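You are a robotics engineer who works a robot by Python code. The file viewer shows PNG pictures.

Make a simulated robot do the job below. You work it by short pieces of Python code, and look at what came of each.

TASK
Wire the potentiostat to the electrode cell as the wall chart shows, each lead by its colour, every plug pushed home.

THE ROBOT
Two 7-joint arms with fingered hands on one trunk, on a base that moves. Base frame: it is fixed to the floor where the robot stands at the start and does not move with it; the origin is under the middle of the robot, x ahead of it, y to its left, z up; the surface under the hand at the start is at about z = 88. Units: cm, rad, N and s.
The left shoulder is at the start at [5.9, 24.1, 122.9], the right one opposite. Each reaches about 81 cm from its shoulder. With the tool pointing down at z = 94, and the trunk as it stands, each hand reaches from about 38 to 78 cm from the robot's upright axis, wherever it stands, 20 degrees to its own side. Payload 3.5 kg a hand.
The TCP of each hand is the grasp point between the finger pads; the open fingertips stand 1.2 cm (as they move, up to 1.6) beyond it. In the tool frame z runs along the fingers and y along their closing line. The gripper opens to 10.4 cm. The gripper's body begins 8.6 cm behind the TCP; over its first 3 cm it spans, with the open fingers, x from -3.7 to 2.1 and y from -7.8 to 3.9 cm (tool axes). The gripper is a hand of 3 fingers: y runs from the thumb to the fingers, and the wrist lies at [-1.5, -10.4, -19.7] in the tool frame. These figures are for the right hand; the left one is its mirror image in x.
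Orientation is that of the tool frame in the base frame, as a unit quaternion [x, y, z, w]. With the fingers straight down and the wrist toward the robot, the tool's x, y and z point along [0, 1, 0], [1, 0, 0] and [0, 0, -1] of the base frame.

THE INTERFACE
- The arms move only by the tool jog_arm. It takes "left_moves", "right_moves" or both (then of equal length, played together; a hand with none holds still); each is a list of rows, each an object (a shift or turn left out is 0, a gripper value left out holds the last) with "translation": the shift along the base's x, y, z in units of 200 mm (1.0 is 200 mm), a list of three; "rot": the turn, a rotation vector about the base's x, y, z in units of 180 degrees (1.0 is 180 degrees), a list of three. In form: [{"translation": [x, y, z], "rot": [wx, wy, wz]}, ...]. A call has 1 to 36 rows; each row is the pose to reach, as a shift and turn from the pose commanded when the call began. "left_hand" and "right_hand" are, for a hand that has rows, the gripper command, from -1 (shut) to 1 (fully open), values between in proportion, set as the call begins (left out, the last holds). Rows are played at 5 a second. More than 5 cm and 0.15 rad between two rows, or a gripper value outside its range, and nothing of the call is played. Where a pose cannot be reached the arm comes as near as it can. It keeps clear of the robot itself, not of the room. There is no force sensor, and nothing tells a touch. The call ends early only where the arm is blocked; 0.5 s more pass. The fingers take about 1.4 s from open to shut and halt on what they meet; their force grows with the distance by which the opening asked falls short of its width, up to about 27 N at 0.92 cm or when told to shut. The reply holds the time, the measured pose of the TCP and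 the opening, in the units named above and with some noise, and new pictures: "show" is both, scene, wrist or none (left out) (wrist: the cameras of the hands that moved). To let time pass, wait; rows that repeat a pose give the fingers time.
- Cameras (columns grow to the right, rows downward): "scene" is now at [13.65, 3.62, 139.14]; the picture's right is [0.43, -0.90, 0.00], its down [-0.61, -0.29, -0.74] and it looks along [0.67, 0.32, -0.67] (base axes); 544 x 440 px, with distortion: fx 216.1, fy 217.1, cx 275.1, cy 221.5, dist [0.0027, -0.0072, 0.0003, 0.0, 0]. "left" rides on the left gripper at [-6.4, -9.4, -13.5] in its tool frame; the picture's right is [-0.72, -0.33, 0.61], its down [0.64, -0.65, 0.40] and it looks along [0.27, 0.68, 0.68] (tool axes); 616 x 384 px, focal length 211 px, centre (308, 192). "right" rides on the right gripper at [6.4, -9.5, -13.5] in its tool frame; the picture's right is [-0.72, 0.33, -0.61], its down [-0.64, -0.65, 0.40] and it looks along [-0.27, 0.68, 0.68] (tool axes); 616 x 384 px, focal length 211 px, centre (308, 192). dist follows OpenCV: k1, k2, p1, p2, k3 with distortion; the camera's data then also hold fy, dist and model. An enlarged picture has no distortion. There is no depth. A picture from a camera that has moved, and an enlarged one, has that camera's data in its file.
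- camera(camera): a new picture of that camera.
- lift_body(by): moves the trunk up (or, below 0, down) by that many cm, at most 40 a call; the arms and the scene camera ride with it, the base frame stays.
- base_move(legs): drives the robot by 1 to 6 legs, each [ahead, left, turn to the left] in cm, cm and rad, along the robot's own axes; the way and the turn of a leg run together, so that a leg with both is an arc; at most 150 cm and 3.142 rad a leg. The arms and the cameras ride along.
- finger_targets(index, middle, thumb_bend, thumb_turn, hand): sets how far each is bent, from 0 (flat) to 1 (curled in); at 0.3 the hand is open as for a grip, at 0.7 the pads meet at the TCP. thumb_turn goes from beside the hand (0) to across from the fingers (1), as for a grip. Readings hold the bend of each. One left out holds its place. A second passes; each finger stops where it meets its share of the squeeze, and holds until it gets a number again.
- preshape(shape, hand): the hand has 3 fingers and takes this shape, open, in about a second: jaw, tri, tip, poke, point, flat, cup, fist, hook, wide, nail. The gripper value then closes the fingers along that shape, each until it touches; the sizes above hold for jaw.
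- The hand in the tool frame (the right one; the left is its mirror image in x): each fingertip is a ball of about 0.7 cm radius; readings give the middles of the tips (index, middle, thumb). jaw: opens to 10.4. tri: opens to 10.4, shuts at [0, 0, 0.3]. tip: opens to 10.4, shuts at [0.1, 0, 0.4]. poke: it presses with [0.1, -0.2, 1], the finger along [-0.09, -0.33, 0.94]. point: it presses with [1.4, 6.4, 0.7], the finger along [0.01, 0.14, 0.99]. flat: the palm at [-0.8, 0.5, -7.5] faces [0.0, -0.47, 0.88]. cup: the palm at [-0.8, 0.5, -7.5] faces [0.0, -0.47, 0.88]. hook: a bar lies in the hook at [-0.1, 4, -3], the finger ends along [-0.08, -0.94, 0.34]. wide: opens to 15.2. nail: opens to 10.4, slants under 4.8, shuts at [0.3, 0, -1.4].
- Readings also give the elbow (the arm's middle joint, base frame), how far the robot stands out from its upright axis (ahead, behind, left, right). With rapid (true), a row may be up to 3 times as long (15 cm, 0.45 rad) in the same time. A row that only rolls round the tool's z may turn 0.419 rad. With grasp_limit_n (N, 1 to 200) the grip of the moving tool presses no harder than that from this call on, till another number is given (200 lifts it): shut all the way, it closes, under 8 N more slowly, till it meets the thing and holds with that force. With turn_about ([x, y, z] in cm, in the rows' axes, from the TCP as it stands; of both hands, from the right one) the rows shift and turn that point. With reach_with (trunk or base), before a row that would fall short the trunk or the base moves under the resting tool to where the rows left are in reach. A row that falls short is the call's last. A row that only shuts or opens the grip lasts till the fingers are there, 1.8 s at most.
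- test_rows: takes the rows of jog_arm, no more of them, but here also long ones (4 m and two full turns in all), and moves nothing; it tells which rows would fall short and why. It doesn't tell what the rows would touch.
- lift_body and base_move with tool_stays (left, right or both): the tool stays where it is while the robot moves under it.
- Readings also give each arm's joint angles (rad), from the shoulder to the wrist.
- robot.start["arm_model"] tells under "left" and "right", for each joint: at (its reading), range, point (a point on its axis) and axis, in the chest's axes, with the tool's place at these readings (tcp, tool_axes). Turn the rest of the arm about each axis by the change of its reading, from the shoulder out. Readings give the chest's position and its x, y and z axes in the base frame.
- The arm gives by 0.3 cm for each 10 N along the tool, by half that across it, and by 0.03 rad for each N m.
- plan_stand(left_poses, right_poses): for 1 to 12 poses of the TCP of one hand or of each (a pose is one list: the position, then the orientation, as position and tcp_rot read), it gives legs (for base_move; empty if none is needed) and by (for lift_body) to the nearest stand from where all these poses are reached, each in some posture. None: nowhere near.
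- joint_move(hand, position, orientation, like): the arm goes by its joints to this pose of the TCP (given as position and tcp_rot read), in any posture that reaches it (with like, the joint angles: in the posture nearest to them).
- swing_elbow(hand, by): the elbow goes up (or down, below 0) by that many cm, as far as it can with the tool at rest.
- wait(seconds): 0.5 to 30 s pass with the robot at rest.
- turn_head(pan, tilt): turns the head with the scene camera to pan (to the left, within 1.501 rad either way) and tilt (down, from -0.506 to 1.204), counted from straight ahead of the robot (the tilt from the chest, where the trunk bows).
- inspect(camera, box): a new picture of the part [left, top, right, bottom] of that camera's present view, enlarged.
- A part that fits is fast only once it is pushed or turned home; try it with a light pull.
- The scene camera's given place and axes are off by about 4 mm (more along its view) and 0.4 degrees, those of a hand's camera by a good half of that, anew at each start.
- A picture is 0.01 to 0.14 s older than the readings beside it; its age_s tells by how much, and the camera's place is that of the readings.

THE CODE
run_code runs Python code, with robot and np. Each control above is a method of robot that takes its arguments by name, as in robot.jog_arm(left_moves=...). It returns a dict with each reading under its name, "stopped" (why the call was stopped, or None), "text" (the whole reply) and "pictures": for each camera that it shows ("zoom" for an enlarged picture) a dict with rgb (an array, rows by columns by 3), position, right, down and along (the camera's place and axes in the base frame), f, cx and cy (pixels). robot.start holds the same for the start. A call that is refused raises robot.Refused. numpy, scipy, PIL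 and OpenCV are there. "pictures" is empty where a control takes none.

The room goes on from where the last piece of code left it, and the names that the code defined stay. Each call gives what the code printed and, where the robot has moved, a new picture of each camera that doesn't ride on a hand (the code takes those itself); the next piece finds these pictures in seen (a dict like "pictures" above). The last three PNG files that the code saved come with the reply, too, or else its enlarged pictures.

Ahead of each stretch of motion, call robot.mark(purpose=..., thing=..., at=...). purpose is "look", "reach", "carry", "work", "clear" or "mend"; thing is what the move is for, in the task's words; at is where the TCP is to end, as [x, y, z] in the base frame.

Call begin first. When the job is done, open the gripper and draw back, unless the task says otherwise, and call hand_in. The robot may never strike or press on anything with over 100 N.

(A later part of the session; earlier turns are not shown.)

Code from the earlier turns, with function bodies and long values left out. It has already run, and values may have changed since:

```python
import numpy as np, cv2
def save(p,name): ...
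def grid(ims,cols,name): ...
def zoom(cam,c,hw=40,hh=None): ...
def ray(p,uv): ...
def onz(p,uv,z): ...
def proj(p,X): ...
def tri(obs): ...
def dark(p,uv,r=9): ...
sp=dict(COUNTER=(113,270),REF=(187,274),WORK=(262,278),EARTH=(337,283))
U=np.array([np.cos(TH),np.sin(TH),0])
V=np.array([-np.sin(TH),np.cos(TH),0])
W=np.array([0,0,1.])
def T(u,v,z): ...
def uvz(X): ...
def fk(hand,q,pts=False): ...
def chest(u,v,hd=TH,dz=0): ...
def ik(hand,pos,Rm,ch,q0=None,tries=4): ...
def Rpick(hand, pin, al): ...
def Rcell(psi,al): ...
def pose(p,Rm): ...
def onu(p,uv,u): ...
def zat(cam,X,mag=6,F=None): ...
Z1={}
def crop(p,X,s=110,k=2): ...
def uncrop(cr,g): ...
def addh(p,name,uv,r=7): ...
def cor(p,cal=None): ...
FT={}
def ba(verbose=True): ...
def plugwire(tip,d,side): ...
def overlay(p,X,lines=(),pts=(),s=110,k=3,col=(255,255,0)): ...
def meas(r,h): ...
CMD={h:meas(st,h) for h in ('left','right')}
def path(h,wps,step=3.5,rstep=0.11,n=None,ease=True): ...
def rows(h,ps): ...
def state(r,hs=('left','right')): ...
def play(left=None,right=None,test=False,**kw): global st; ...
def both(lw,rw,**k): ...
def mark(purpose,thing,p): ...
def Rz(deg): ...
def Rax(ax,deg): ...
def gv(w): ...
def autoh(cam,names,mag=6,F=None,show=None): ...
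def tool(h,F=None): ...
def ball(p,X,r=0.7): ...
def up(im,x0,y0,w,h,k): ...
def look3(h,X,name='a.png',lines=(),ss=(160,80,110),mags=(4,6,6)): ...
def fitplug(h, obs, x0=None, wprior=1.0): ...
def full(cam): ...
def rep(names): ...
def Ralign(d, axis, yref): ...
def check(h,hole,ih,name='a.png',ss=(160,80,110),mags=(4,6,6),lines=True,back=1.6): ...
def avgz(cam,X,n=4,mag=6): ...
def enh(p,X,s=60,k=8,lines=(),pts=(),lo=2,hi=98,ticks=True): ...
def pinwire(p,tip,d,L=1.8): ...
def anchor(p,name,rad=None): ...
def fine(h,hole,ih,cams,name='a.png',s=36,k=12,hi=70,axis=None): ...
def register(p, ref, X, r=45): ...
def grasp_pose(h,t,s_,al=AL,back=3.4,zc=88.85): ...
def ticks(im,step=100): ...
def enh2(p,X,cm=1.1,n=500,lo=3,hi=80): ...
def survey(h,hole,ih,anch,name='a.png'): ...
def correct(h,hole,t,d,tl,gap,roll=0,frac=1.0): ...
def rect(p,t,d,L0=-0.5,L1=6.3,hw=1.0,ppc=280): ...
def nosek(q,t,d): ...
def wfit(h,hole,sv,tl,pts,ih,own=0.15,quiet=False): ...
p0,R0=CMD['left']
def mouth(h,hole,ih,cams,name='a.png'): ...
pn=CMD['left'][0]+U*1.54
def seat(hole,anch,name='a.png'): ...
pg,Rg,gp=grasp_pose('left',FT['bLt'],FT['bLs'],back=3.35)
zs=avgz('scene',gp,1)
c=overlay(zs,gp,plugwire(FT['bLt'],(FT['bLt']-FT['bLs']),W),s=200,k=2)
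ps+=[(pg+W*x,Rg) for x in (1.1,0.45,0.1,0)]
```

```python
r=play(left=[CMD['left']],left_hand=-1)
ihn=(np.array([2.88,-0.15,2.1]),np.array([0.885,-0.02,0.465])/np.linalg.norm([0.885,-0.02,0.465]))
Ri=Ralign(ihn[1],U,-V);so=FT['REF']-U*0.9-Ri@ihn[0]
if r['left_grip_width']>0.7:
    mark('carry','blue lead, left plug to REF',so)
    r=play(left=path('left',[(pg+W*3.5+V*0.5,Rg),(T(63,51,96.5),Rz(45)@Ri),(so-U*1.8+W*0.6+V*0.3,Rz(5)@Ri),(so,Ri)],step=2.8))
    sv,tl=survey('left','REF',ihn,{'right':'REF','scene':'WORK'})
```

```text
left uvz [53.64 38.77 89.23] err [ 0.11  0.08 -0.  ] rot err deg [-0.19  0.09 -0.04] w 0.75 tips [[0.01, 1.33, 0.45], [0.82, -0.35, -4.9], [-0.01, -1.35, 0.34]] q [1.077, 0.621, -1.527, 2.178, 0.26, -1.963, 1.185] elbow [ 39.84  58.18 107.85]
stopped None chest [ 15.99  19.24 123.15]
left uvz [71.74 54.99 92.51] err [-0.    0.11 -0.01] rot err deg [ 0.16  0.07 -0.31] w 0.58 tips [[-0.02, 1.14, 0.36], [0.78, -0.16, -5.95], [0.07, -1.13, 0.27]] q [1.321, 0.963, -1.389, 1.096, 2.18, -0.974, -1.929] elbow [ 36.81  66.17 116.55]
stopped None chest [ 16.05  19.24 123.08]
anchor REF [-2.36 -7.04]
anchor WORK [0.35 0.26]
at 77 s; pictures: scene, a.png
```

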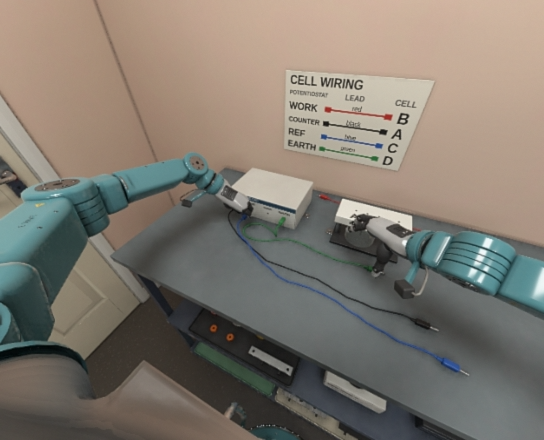

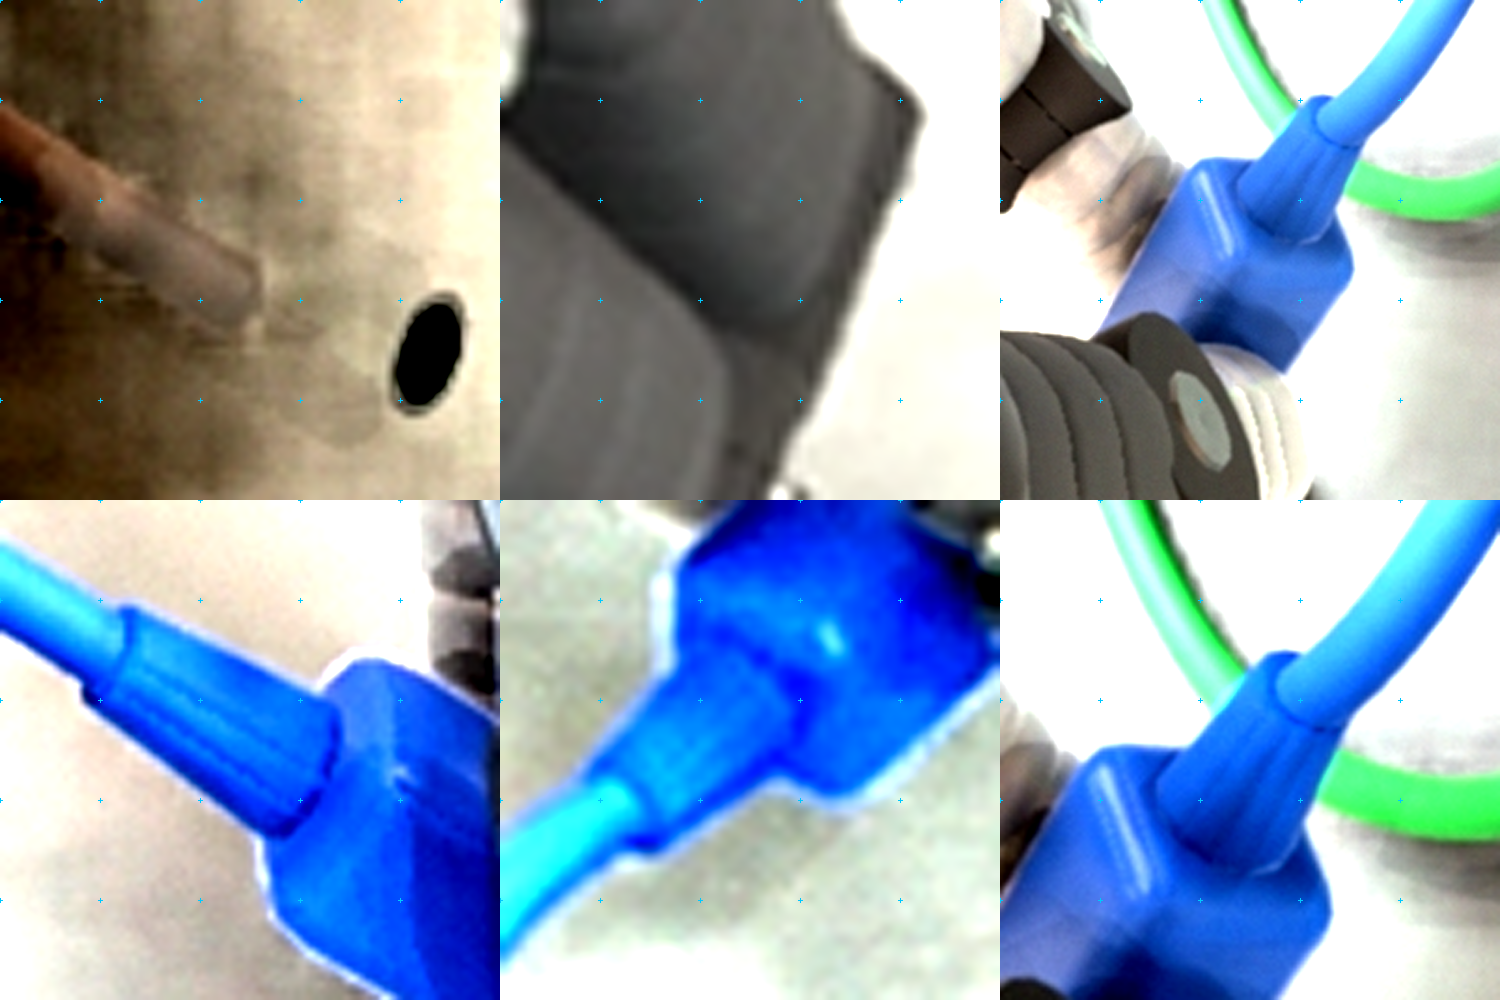

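```python
pts=[('right',1,'n',(256,306)),('right',1,'a',(100,212)),('right',2,'s',(107,652)),('right',2,'b',(298,768)),('scene',2,'s',(618,818)),('scene',2,'b',(745,700)),('left',2,'s',(1308,692)),('left',2,'b',(1228,822))]
t,d,ih=wfit('left','REF',sv,tl,pts,ihn)
def verify(sv,t,d,tl,name='a.png',own=None):
    ims=[]
    for c in sv:
        q=cor(sv[c][0]);X=t-2.9*d;s=min(190,int(3.3*q['f']/((X-q['position'])@q['along'])))
        ims.append(overlay(sv[c][0],X,plugwire(t,d,tl[1][:,1]),s=s,k=320/s)[0])
    grid(ims,3,name)
verify(sv,t,d,tl)
```

```text
tip-hole [-1.04 -0.14 -0.14] sd [0.03 0.09 0.04] dir [0.995, -0.094, -0.027] own shift [-0.   -0.12  0.13] res [[-0.0, 0.0], [-0.0], [-0.01, -0.01], [-0.01, -0.0], [0.02, -0.02], [-0.02, 0.04], [0.01, 0.01], [-0.0, -0.01]]
in hand (array([2.63, 0.01, 2.18]), array([0.87, 0.07, 0.49]))
at 77 s; pictures: a.png
```

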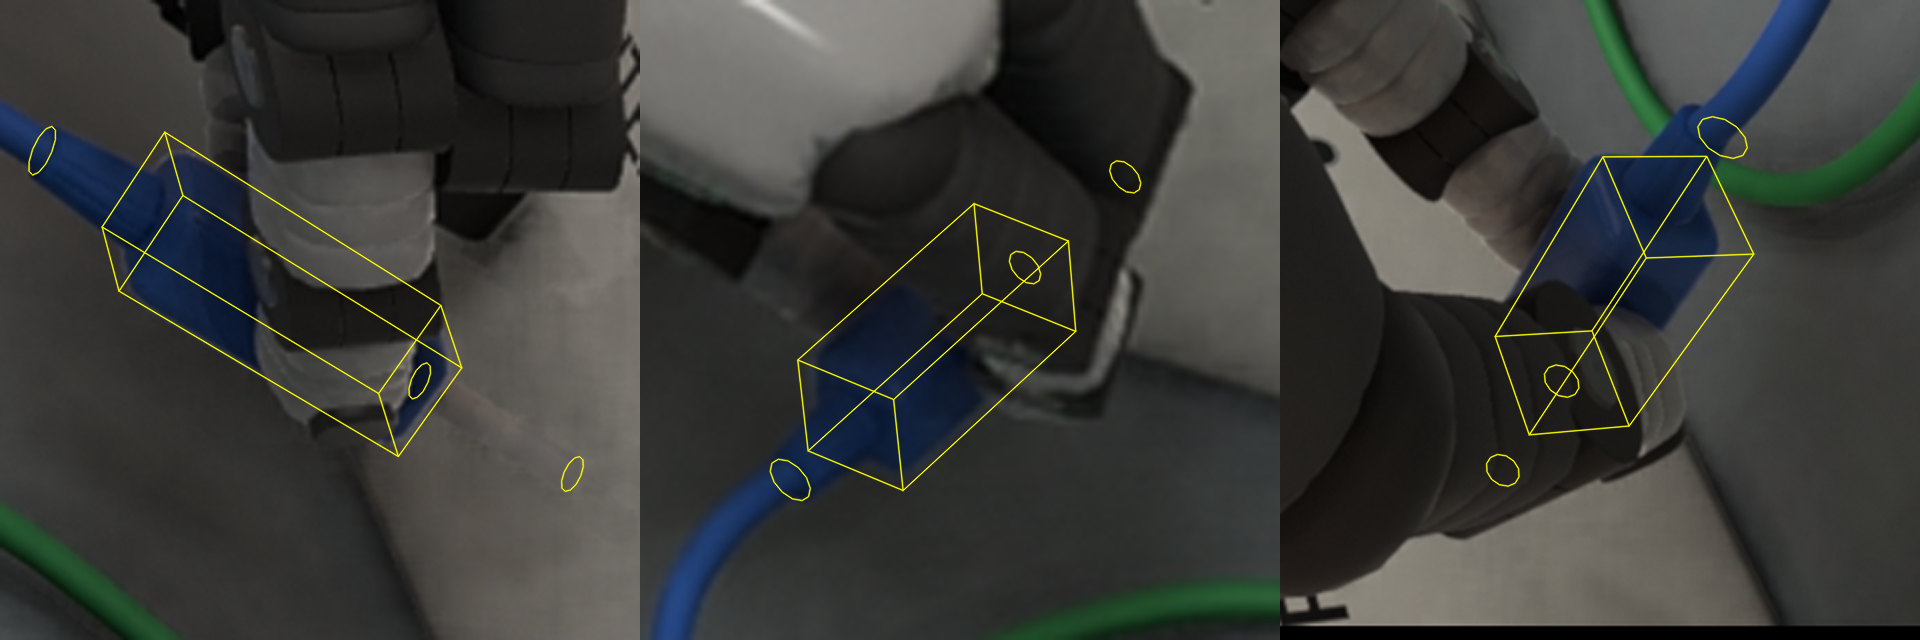

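```python
p1,R1=correct('left','REF',t,d,tl,0.35,frac=0.9)
r=play(left=path('left',[(p1,R1)],step=0.4,rstep=0.05))
sv,tl=survey('left','REF',ih,{'right':'REF','scene':'WORK'})
```

```text
left uvz [72.42 54.75 92.63] err [-0.    0.01  0.04] rot err deg [ 0.04 -0.11 -0.23] w 0.58 tips [[-0.02, 1.14, 0.36], [0.78, -0.16, -5.95], [0.07, -1.13, 0.27]] q [1.34, 0.988, -1.445, 1.161, 2.18, -0.848, -1.85] elbow [ 36.4   66.74 116.95]
stopped None chest [ 16.15  19.18 123.09]
anchor REF [-2.68 -6.36]
anchor WORK [0.1 0.5]
at 78 s; pictures: scene, a.png
```

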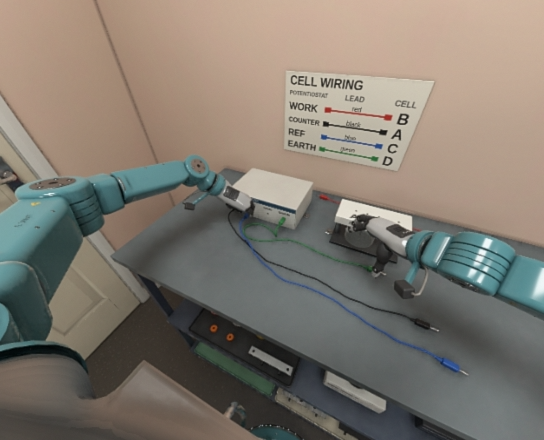

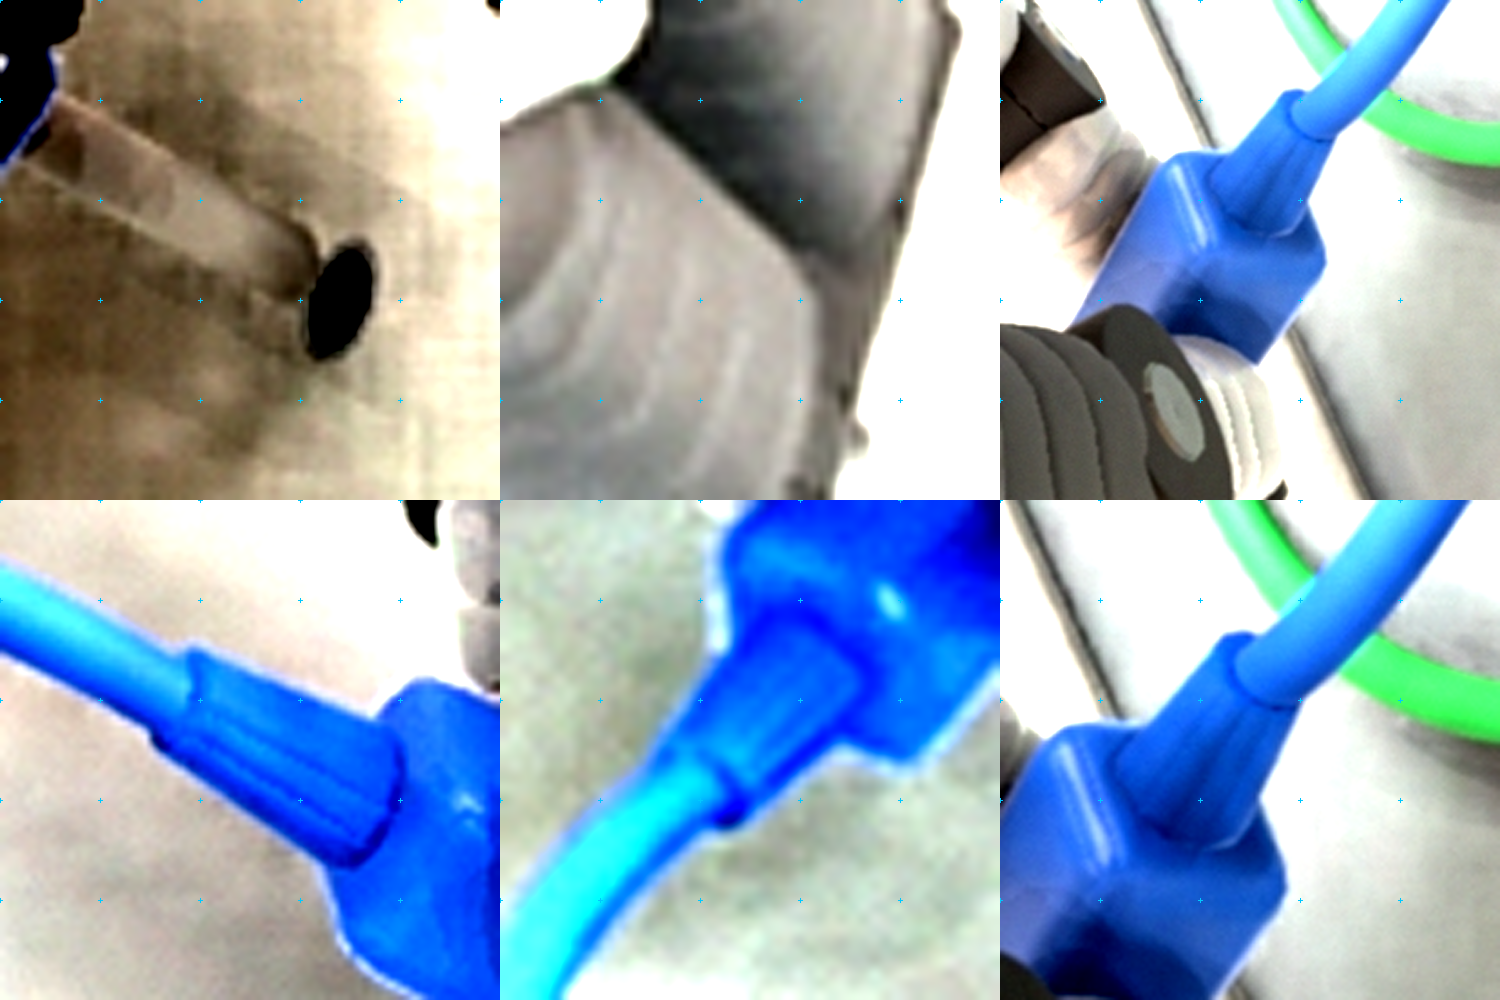

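```python
pts=[('right',1,'n',(314,274)),('right',1,'a',(120,170)),('right',2,'s',(174,693)),('right',2,'b',(366,795)),('scene',2,'s',(700,790)),('scene',2,'b',(808,670)),('left',2,'s',(1266,673)),('left',2,'b',(1185,800))]
t,d,ih=wfit('left','REF',sv,tl,pts,ih)
e=uvz(t-FT['REF'])
if max(abs(e[1]),abs(e[2]))<0.25:
    p0,R0=CMD['left'];p1=p0-V*e[1]*0.8-W*e[2]*0.8
    mark('work','blue plug into REF',p1+U*(1.8-e[0]))
    r=play(left=[(p1+U*x,R0) for x in np.linspace(0.08,0.24-e[0],4)])
    pn=p1+U*(1.8-e[0])
    mouth('left','REF',ih,['right'])
```

```text
tip-hole [-0.33 -0.1   0.11] sd [0.03 0.08 0.04] dir [1.0, -0.008, -0.006] own shift [-0.08 -0.14  0.06] res [[0.0, 0.0], [-0.01], [0.01, -0.01], [-0.03, -0.01], [0.01, 0.0], [-0.01, 0.03], [-0.0, 0.01], [0.01, -0.01]]
in hand (array([ 2.71, -0.05,  2.18]), array([0.87, 0.07, 0.49]))
left uvz [72.78 54.72 92.45] err [-0.21 -0.1  -0.05] rot err deg [-0.1   0.01 -0.28] w 0.65 tips [[-0.02, 1.14, 0.36], [0.78, -0.16, -5.95], [-0.21, -1.09, 0.24]] q [1.337, 0.965, -1.436, 1.124, 2.183, -0.864, -1.866] elbow [ 36.58  66.41 116.85]
stopped None chest [ 16.12  19.17 123.08]
at 79 s; pictures: scene, a.png
```

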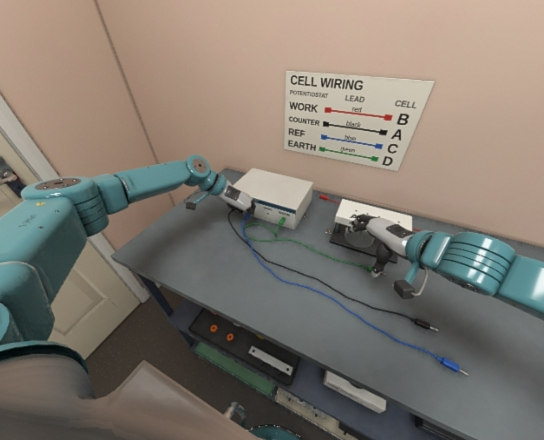

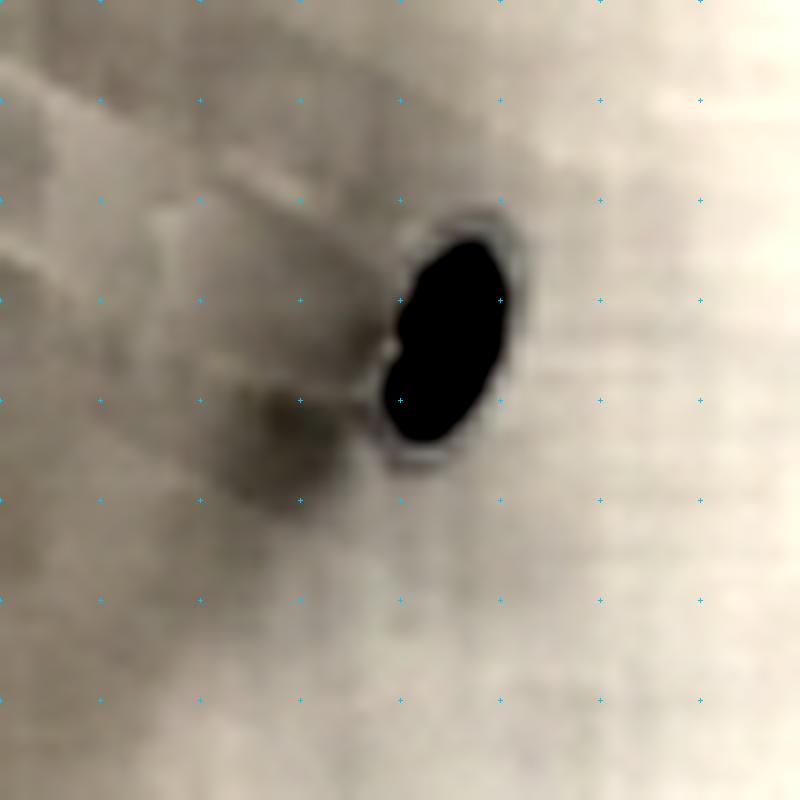

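```python
def offs(hole,cam,nose,holepx,n,cm,gap,z_):
    # pin offset across the socket's axis from one view, for a known gap
    q=cor(z_);ax=U if hole in sp else -W;a1,a2=(V,W) if hole in sp else (U,V);X=FT[hole]
    s=max(12,int(cm*q['f']/((X-q['position'])@q['along'])));k=n/(2*s)
    J=lambda a:(proj(q,X+a*.1)-proj(q,X))*10*k
    rhs=np.array(nose,float)-holepx-J(ax)*(-gap-nosek(q,X,ax))
    return np.linalg.solve(np.c_[J(a1),J(a2)],rhs)
z_=avgz('right',FT['REF']-U*0.5,1)
print('touch',offs('REF','right',(396,345),(446,340),800,1.0,0,z_))
for g in (0.33,0.25,0.2,0.15): print('before, gap',g,offs('REF','right',(314,274),(340,301),500,1.3,g,z_))
```

```text
touch [ 0.29 -0.19]
before, gap 0.33 [-0.09  0.1 ]
before, gap 0.25 [0.04 0.05]
before, gap 0.2 [0.12 0.01]
before, gap 0.15 [ 0.21 -0.02]
at 79 s; pictures: 440_zoom.png
```

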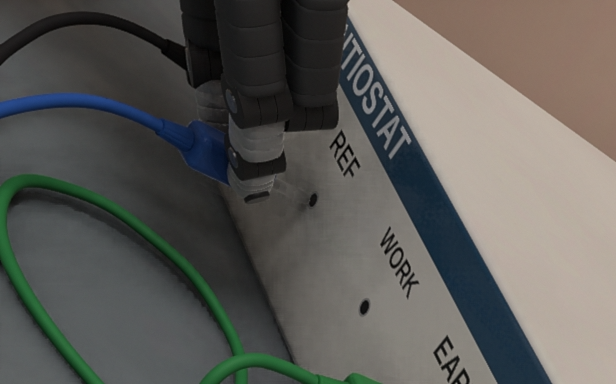

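```python
sv,tl=survey('left','REF',(ih[0]-0.2*ih[1],ih[1]),{'right':'WORK','scene':'WORK'})
```

```text
anchor WORK [-2.11 -6.85]
anchor WORK [0.32 0.56]
at 79 s; pictures: a.png
```

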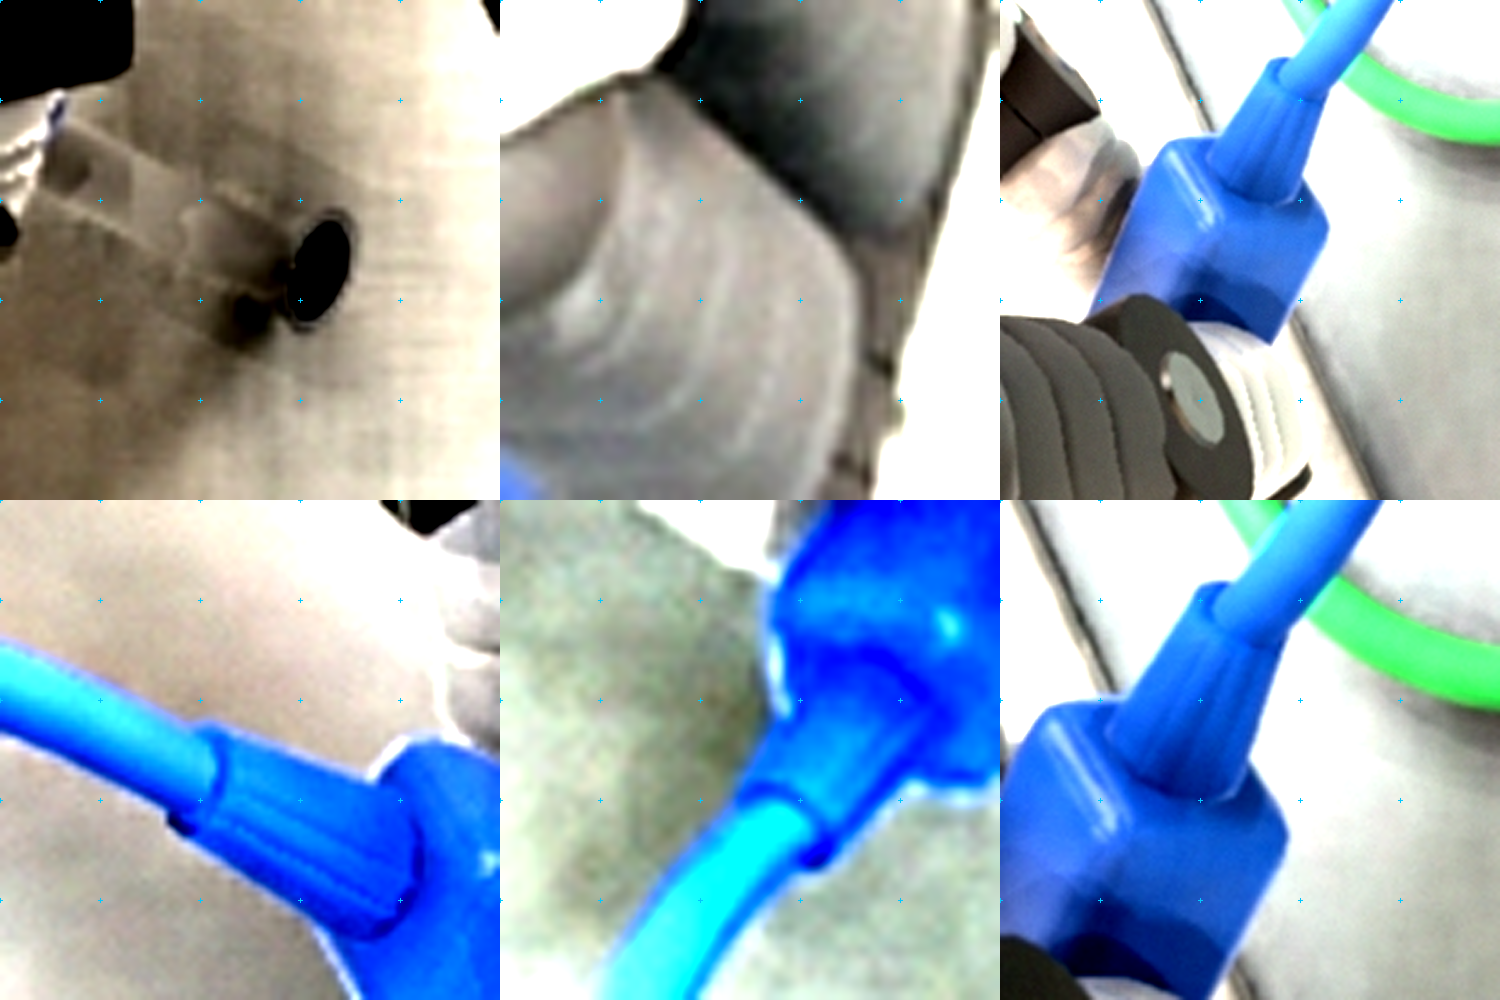

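```python
ihb=ih
pts=[('right',1,'n',(295,270)),('right',1,'a',(100,178)),('right',2,'s',(194,777)),('right',2,'b',(378,862)),('scene',2,'s',(778,828)),('scene',2,'b',(868,705)),('left',2,'s',(1246,618)),('left',2,'b',(1178,752))]
t,d,ih=wfit('left','REF',sv,tl,pts,(ihb[0]-0.2*ihb[1],ihb[1]))
print(uvz(t-d*5.8-FT['REF']))
```

```text
tip-hole [-0.02  0.28 -0.19] sd [0.03 0.07 0.04] dir [0.994, 0.104, -0.017] own shift [-0.1  -0.2   0.09] res [[0.0, 0.01], [-0.01], [0.01, -0.02], [-0.02, 0.0], [0.02, 0.01], [-0.02, 0.03], [0.0, 0.0], [0.0, 0.03]]
in hand (array([ 2.61, -0.37,  2.28]), array([ 0.87, -0.04,  0.5 ]))
[-5.79 -0.33 -0.1 ]
at 79 s; pictures: none, as the robot has not moved
```

```python
p0,R0=CMD['left']
mark('mend','blue plug into REF',p0-U*0.45)
r=play(left=[(p0-U*0.25,R0),(p0-U*0.45,R0),(p0-U*0.45+W*0.13-V*0.12,R0)])
sv,tl=survey('left','REF',ih,{'right':'WORK','scene':'WORK'})
```

```text
left uvz [72.45 54.76 92.53] err [-0.1   0.07 -0.1 ] rot err deg [ 0.04 -0.11 -0.23] w 0.66 tips [[-0.13, 1.09, 0.47], [0.81, -0.1, -6.04], [-0.07, -1.15, 0.35]] q [1.335, 0.984, -1.436, 1.159, 2.175, -0.85, -1.85] elbow [ 36.29  66.41 116.85]
stopped None chest [ 16.16  19.18 123.07]
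anchor WORK [-1.94 -7.05]
anchor WORK [0.32 0.5 ]
at 80 s; pictures: scene, a.png
```

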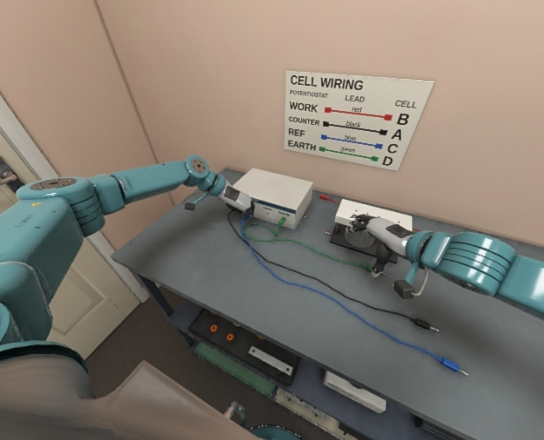

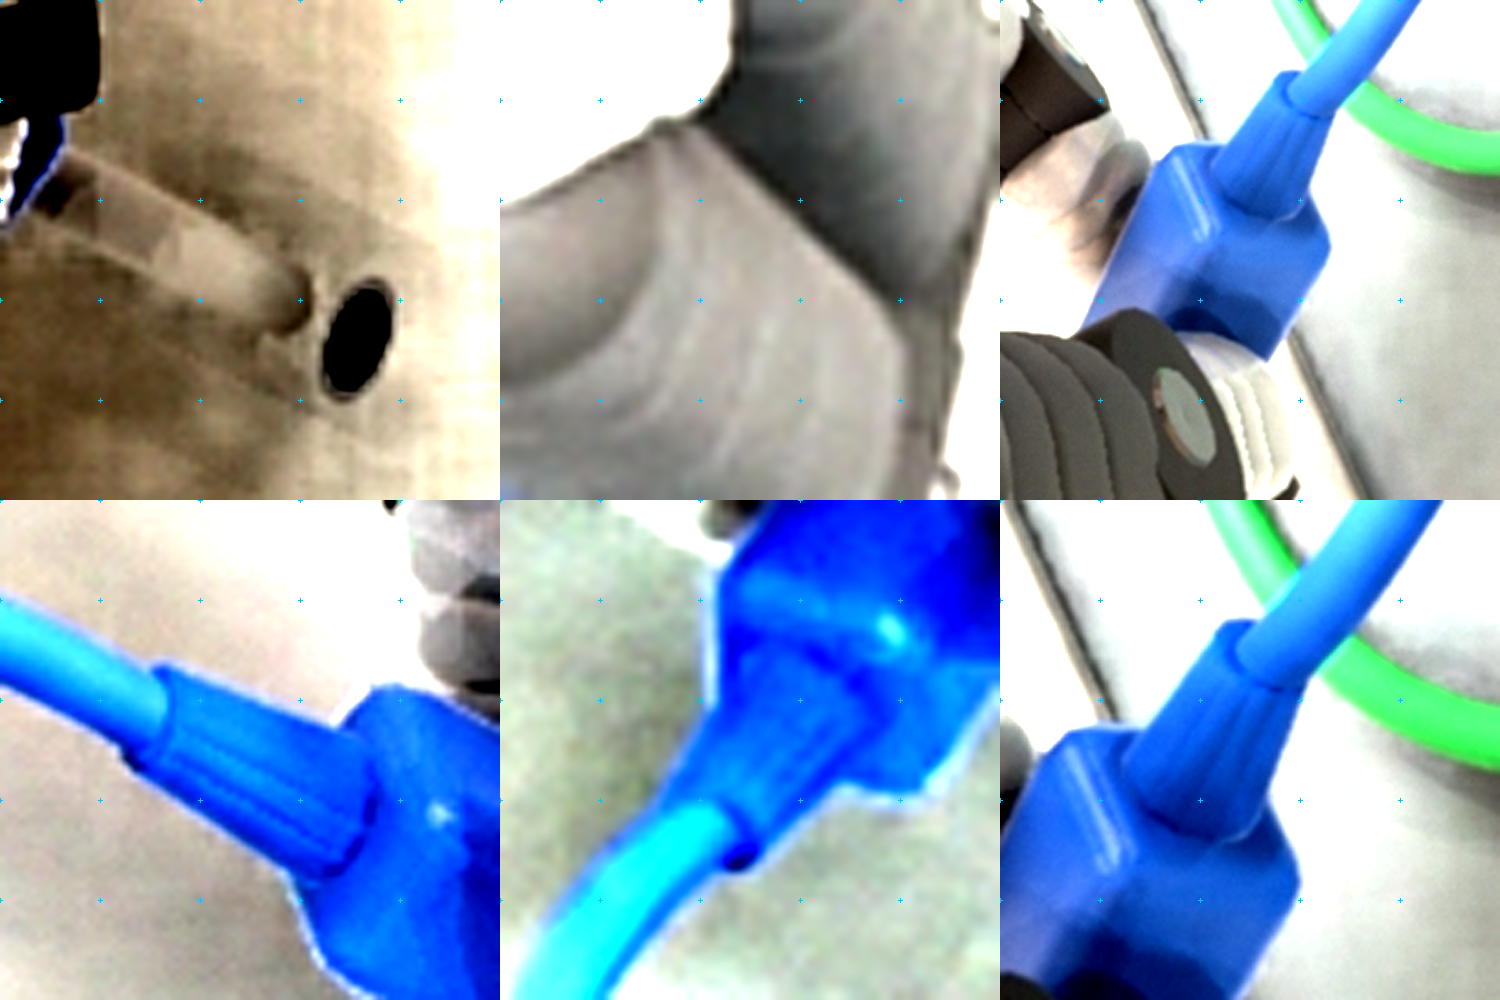

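```python
pts=[('right',1,'n',(308,312)),('right',1,'a',(100,210)),('right',2,'s',(146,711)),('right',2,'b',(338,810)),('scene',2,'s',(708,830)),('scene',2,'b',(812,708)),('left',2,'s',(1266,655)),('left',2,'b',(1193,790))]
t,d,ih=wfit('left','REF',sv,tl,pts,ih)
e=uvz(t-FT['REF'])
if max(abs(e[1]),abs(e[2]))<0.3:
    p0,R0=CMD['left'];p1=p0-V*e[1]*0.8-W*e[2]*0.6+U*(-0.12-e[0])
    r=play(left=[((p0+p1)/2,R0),(p1,R0)])
    sv,tl=survey('left','REF',ih,{'right':'WORK','scene':'WORK'})
```

```text
tip-hole [-0.35  0.04 -0.03] sd [0.03 0.07 0.04] dir [0.998, 0.06, -0.014] own shift [ 0.01 -0.12  0.12] res [[-0.0, 0.01], [-0.01], [0.01, -0.0], [-0.04, -0.03], [0.02, 0.01], [-0.04, 0.02], [0.0, 0.0], [0.01, 0.0]]
in hand (array([ 2.55, -0.09,  2.29]), array([0.87, 0.  , 0.5 ]))
left uvz [72.91 54.8  92.61] err [ 0.13  0.14 -0.04] rot err deg [-0.1  -0.14 -0.15] w 0.7 tips [[-0.13, 1.09, 0.47], [0.84, -0.33, -6.09], [-0.07, -1.15, 0.35]] q [1.335, 0.97, -1.433, 1.134, 2.176, -0.86, -1.859] elbow [ 36.94  66.69 116.87]
stopped None chest [ 16.17  19.19 123.07]
anchor WORK [-1.87 -6.96]
anchor WORK [0.47 0.42]
at 81 s; pictures: scene, a.png
```

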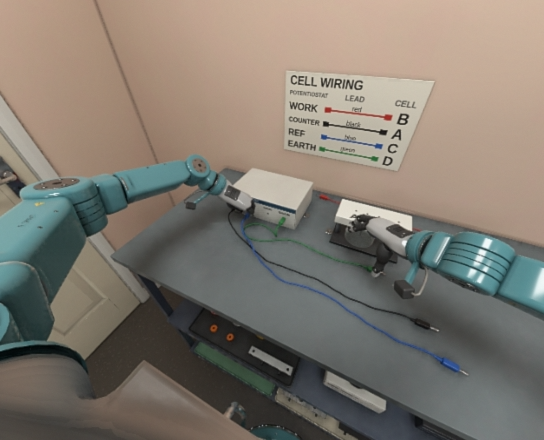

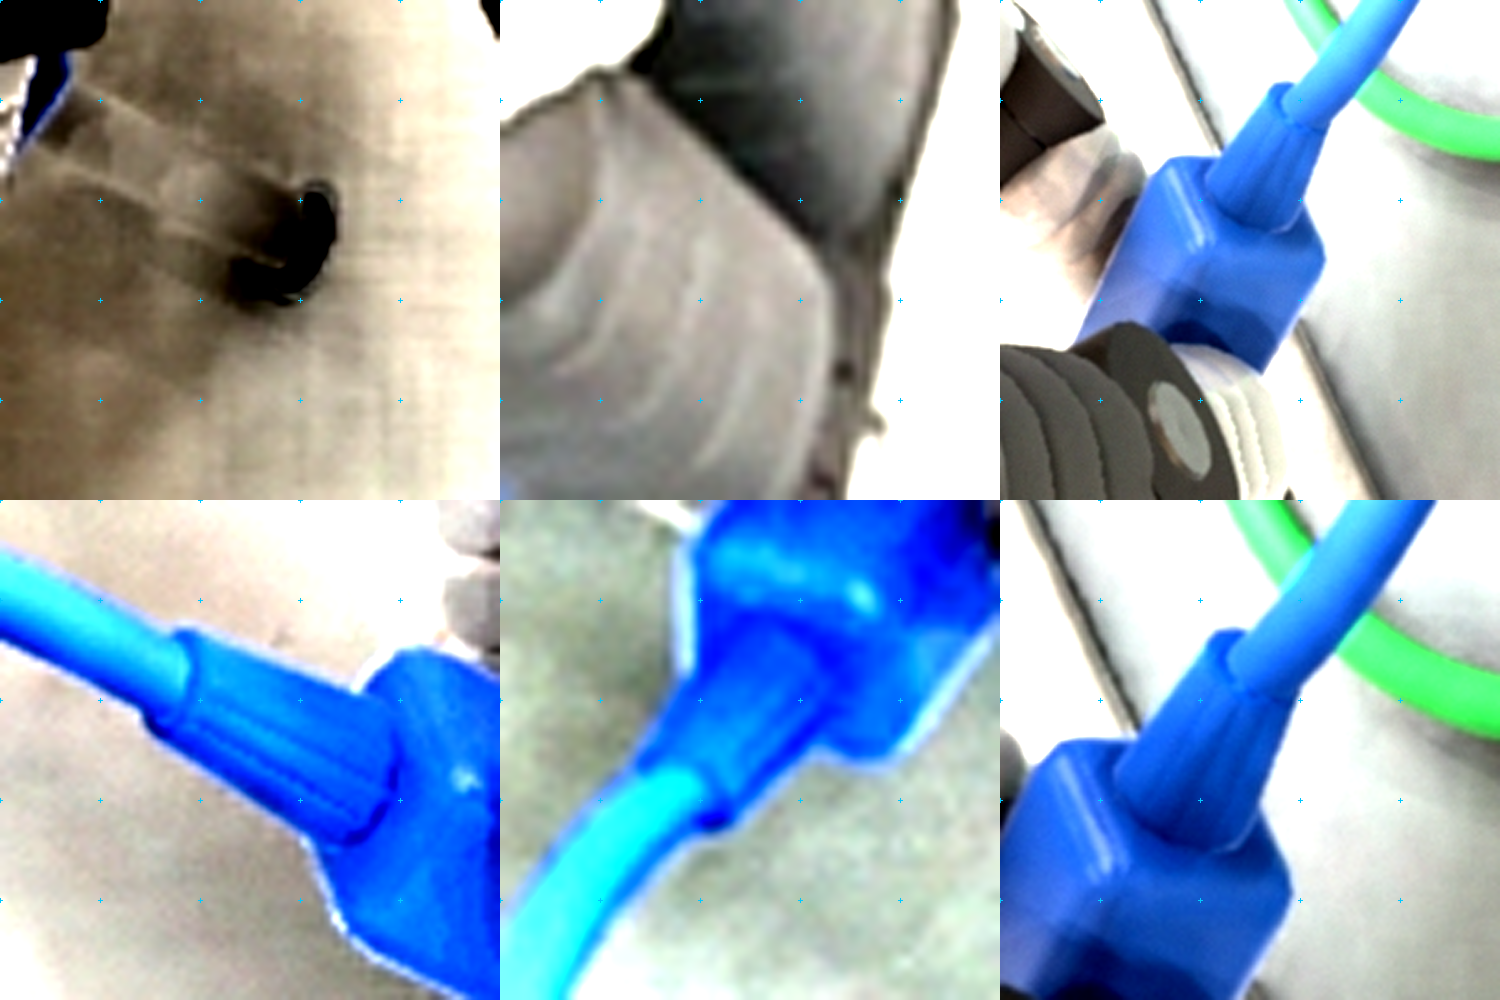

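```python
p0,R0=CMD['left'];pn=p0+U*1.88+V*0.15
mark('work','blue plug into REF',pn)
r=play(left=[(p0+U*x,R0) for x in (0.12,0.26,0.4)])
mouth('left','REF',ih,['right'])
```

```text
left uvz [73.17 54.75 92.68] err [-0.01  0.09  0.03] rot err deg [-0.1  -0.14 -0.15] w 0.7 tips [[-0.13, 1.09, 0.47], [0.84, -0.33, -6.09], [-0.21, -1.09, 0.16]] q [1.337, 0.953, -1.428, 1.108, 2.178, -0.869, -1.864] elbow [ 36.73  66.12 116.63]
stopped None chest [ 16.15  19.17 123.07]
at 82 s; pictures: scene, a.png
```

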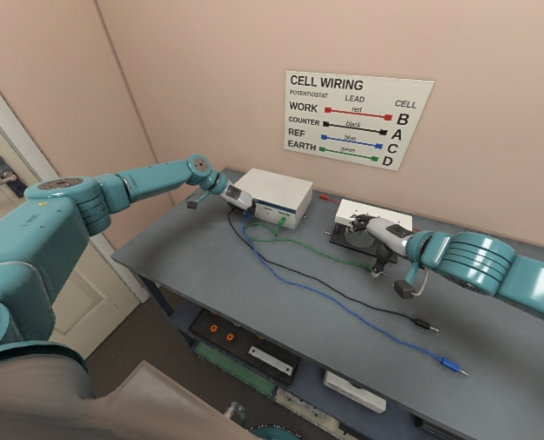

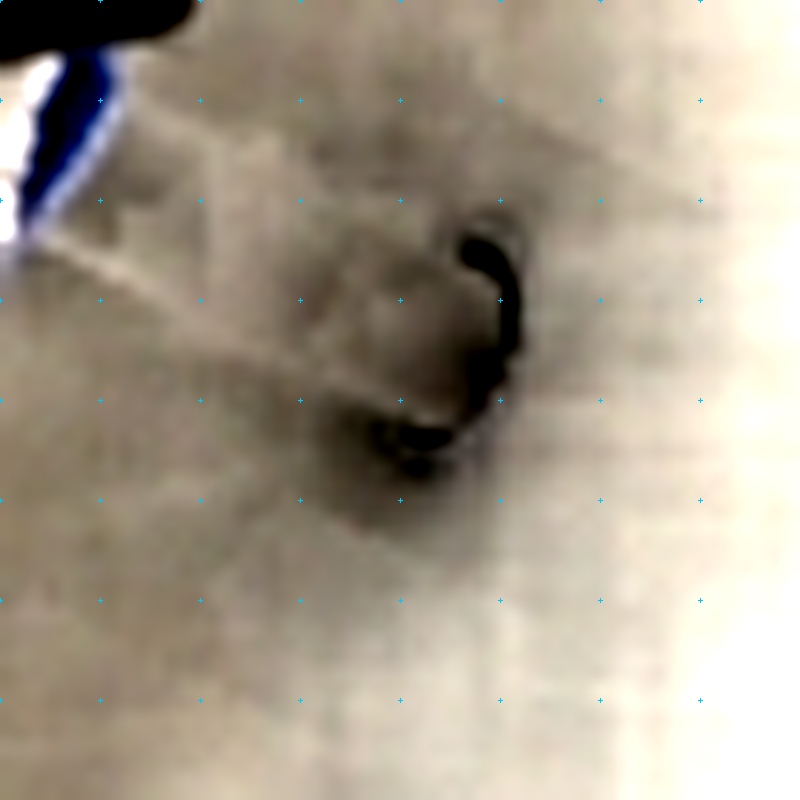

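```python
def home(h,hole,pn,anch,over=0.52,pull=0.38):
    ax=U if hole in sp else -W;p0,R0=CMD[h];L=(pn-p0)@ax;lat=(pn-p0)-ax*L
    xs=list(np.arange(0.35,L-0.05,0.38))+[L,L+over*0.4,L+over*0.75,L+over,L+over]
    r=play(**{h:[(p0+ax*x+lat*min(1,x/(0.8*L)),R0) for x in xs]})
    seat(hole,anch,'a.png')
    r=play(**{h:[(pn+ax*x,R0) for x in (0.1,-pull/2,-pull,-pull)]})
    seat(hole,anch,'b.png')
home('left','REF',pn,{'scene':'WORK','right':'WORK'},over=0.58)
```

```text
left uvz [74.7  54.74 92.66] err [-0.54 -0.07  0.01] rot err deg [-0.29  0.11 -0.57] w 0.6 tips [[-0.1, 1.01, 0.41], [0.82, -0.24, -5.88], [-0.2, -1.14, 0.26]] q [1.346, 0.874, -1.405, 0.967, 2.189, -0.934, -1.915] elbow [ 38.28  64.58 116.39]
stopped None chest [ 15.88  19.13 123.16]
anchor WORK [0.3  0.48]
anchor WORK [ 0.03 -6.4 ]
left uvz [74.6  54.89 92.64] err [ 0.32  0.07 -0.01] rot err deg [-0.03 -0.35 -0.27] w 0.59 tips [[-0.13, 1.08, 0.36], [0.82, -0.24, -5.88], [0.03, -0.99, 0.26]] q [1.337, 0.906, -1.403, 1.021, 2.178, -0.904, -1.897] elbow [ 38.28  64.97 116.48]
stopped None chest [ 16.09  19.2  123.14]
anchor WORK [0.48 0.37]
anchor WORK [ 0.6  -5.99]
at 85 s; pictures: scene, a.png, b.png
```

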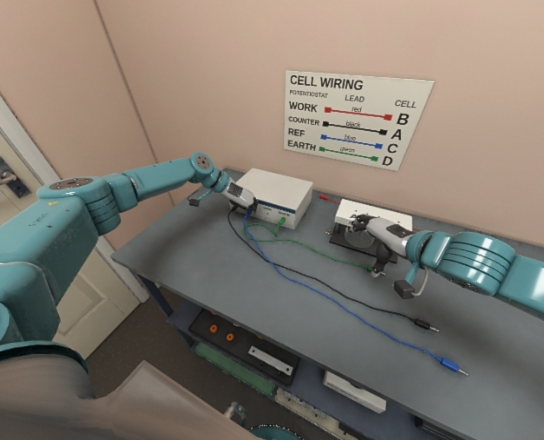

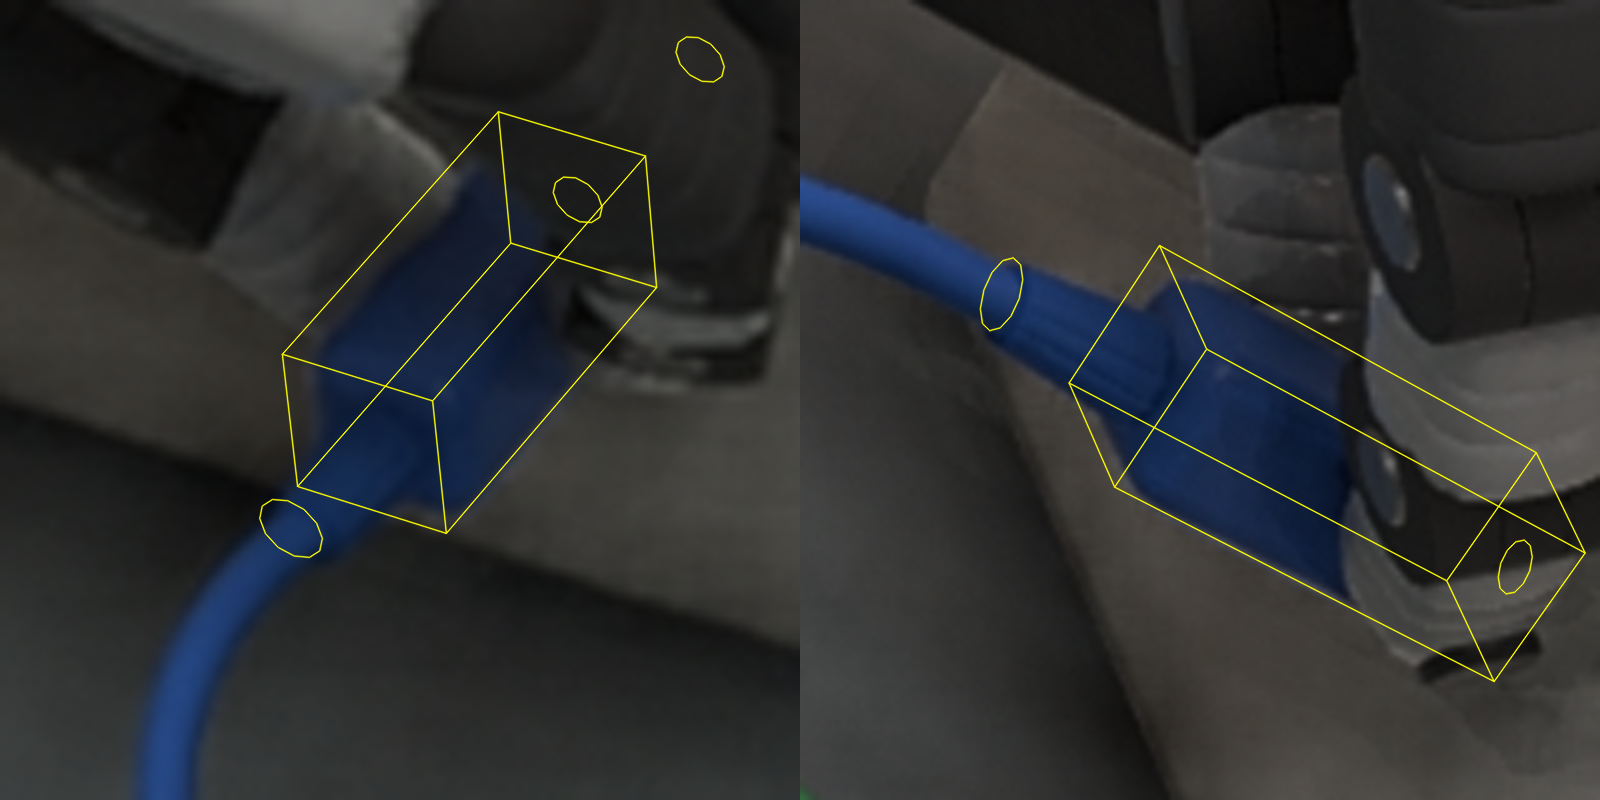

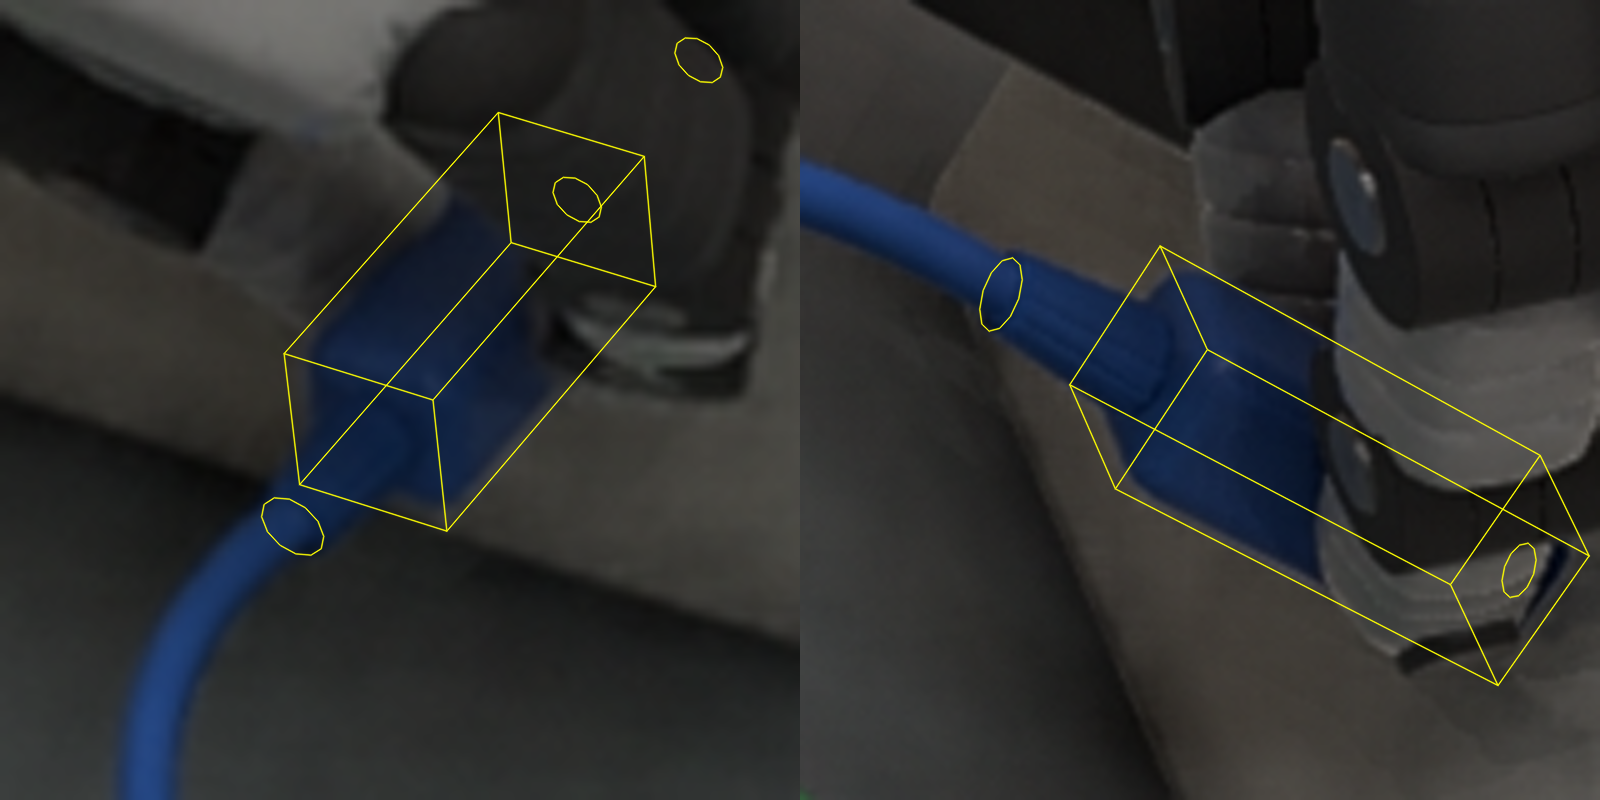

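```python
R0=CMD['left'][1]
mark('clear','blue plug in REF',pn-U*3+W*12)
r=play(left=[(pn,R0)])
r=play(left=[(pn,R0)],left_hand=gv(2.4))
r=play(left=path('left',[(pn-U*0.8+W*2.2,R0),(pn-U*3+W*12-V*2,Rz(25)@R0)],step=3))
zs=avgz('scene',T(98,33,90),1,5);zs2=avgz('scene',T(103,43,101),1,4)
grid([zs['rgb'],zs2['rgb'],Z1['right','rL']['rgb']],3,'a.png')
se=seat('REF',{'scene':'WORK','right':'WORK'},'b.png')
```

```text
left uvz [74.65 54.89 92.65] err [-0.    0.08  0.  ] rot err deg [ 0.04  0.03 -0.36] w 0.59 tips [[-0.13, 1.08, 0.36], [0.82, -0.24, -5.88], [-0.07, -1.04, 0.38]] q [1.339, 0.895, -1.401, 1.005, 2.176, -0.913, -1.899] elbow [ 38.19  65.2  116.09]
stopped None chest [ 15.99  19.35 123.16]
left uvz [74.59 54.9  92.7 ] err [-0.07  0.09  0.05] rot err deg [ 0.04 -0.11 -0.23] w 2.45 tips [[-0.02, 1.96, 0.48], [0.87, -0.37, -4.99], [0.0, -2.03, 0.32]] q [1.339, 0.895, -1.401, 1.005, 2.176, -0.913, -1.897] elbow [ 38.21  64.93 116.36]
stopped None chest [ 16.01  19.36 123.16]
left uvz [ 71.73  52.8  104.73] err [ 0.07 -0.01  0.08] rot err deg [-0.02  0.29 -0.15] w 2.45 tips [[-0.02, 1.96, 0.48], [0.93, -0.35, -4.84], [0.0, -2.03, 0.32]] q [1.71, 1.131, -1.613, 1.639, 1.569, -0.761, -0.726] elbow [ 33.67  69.36 123.21]
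stopped None chest [ 16.11  19.14 122.95]
anchor WORK [0.36 0.33]
anchor WORK [-2.91 -8.43]
at 88 s; pictures: scene, a.png, b.png
```

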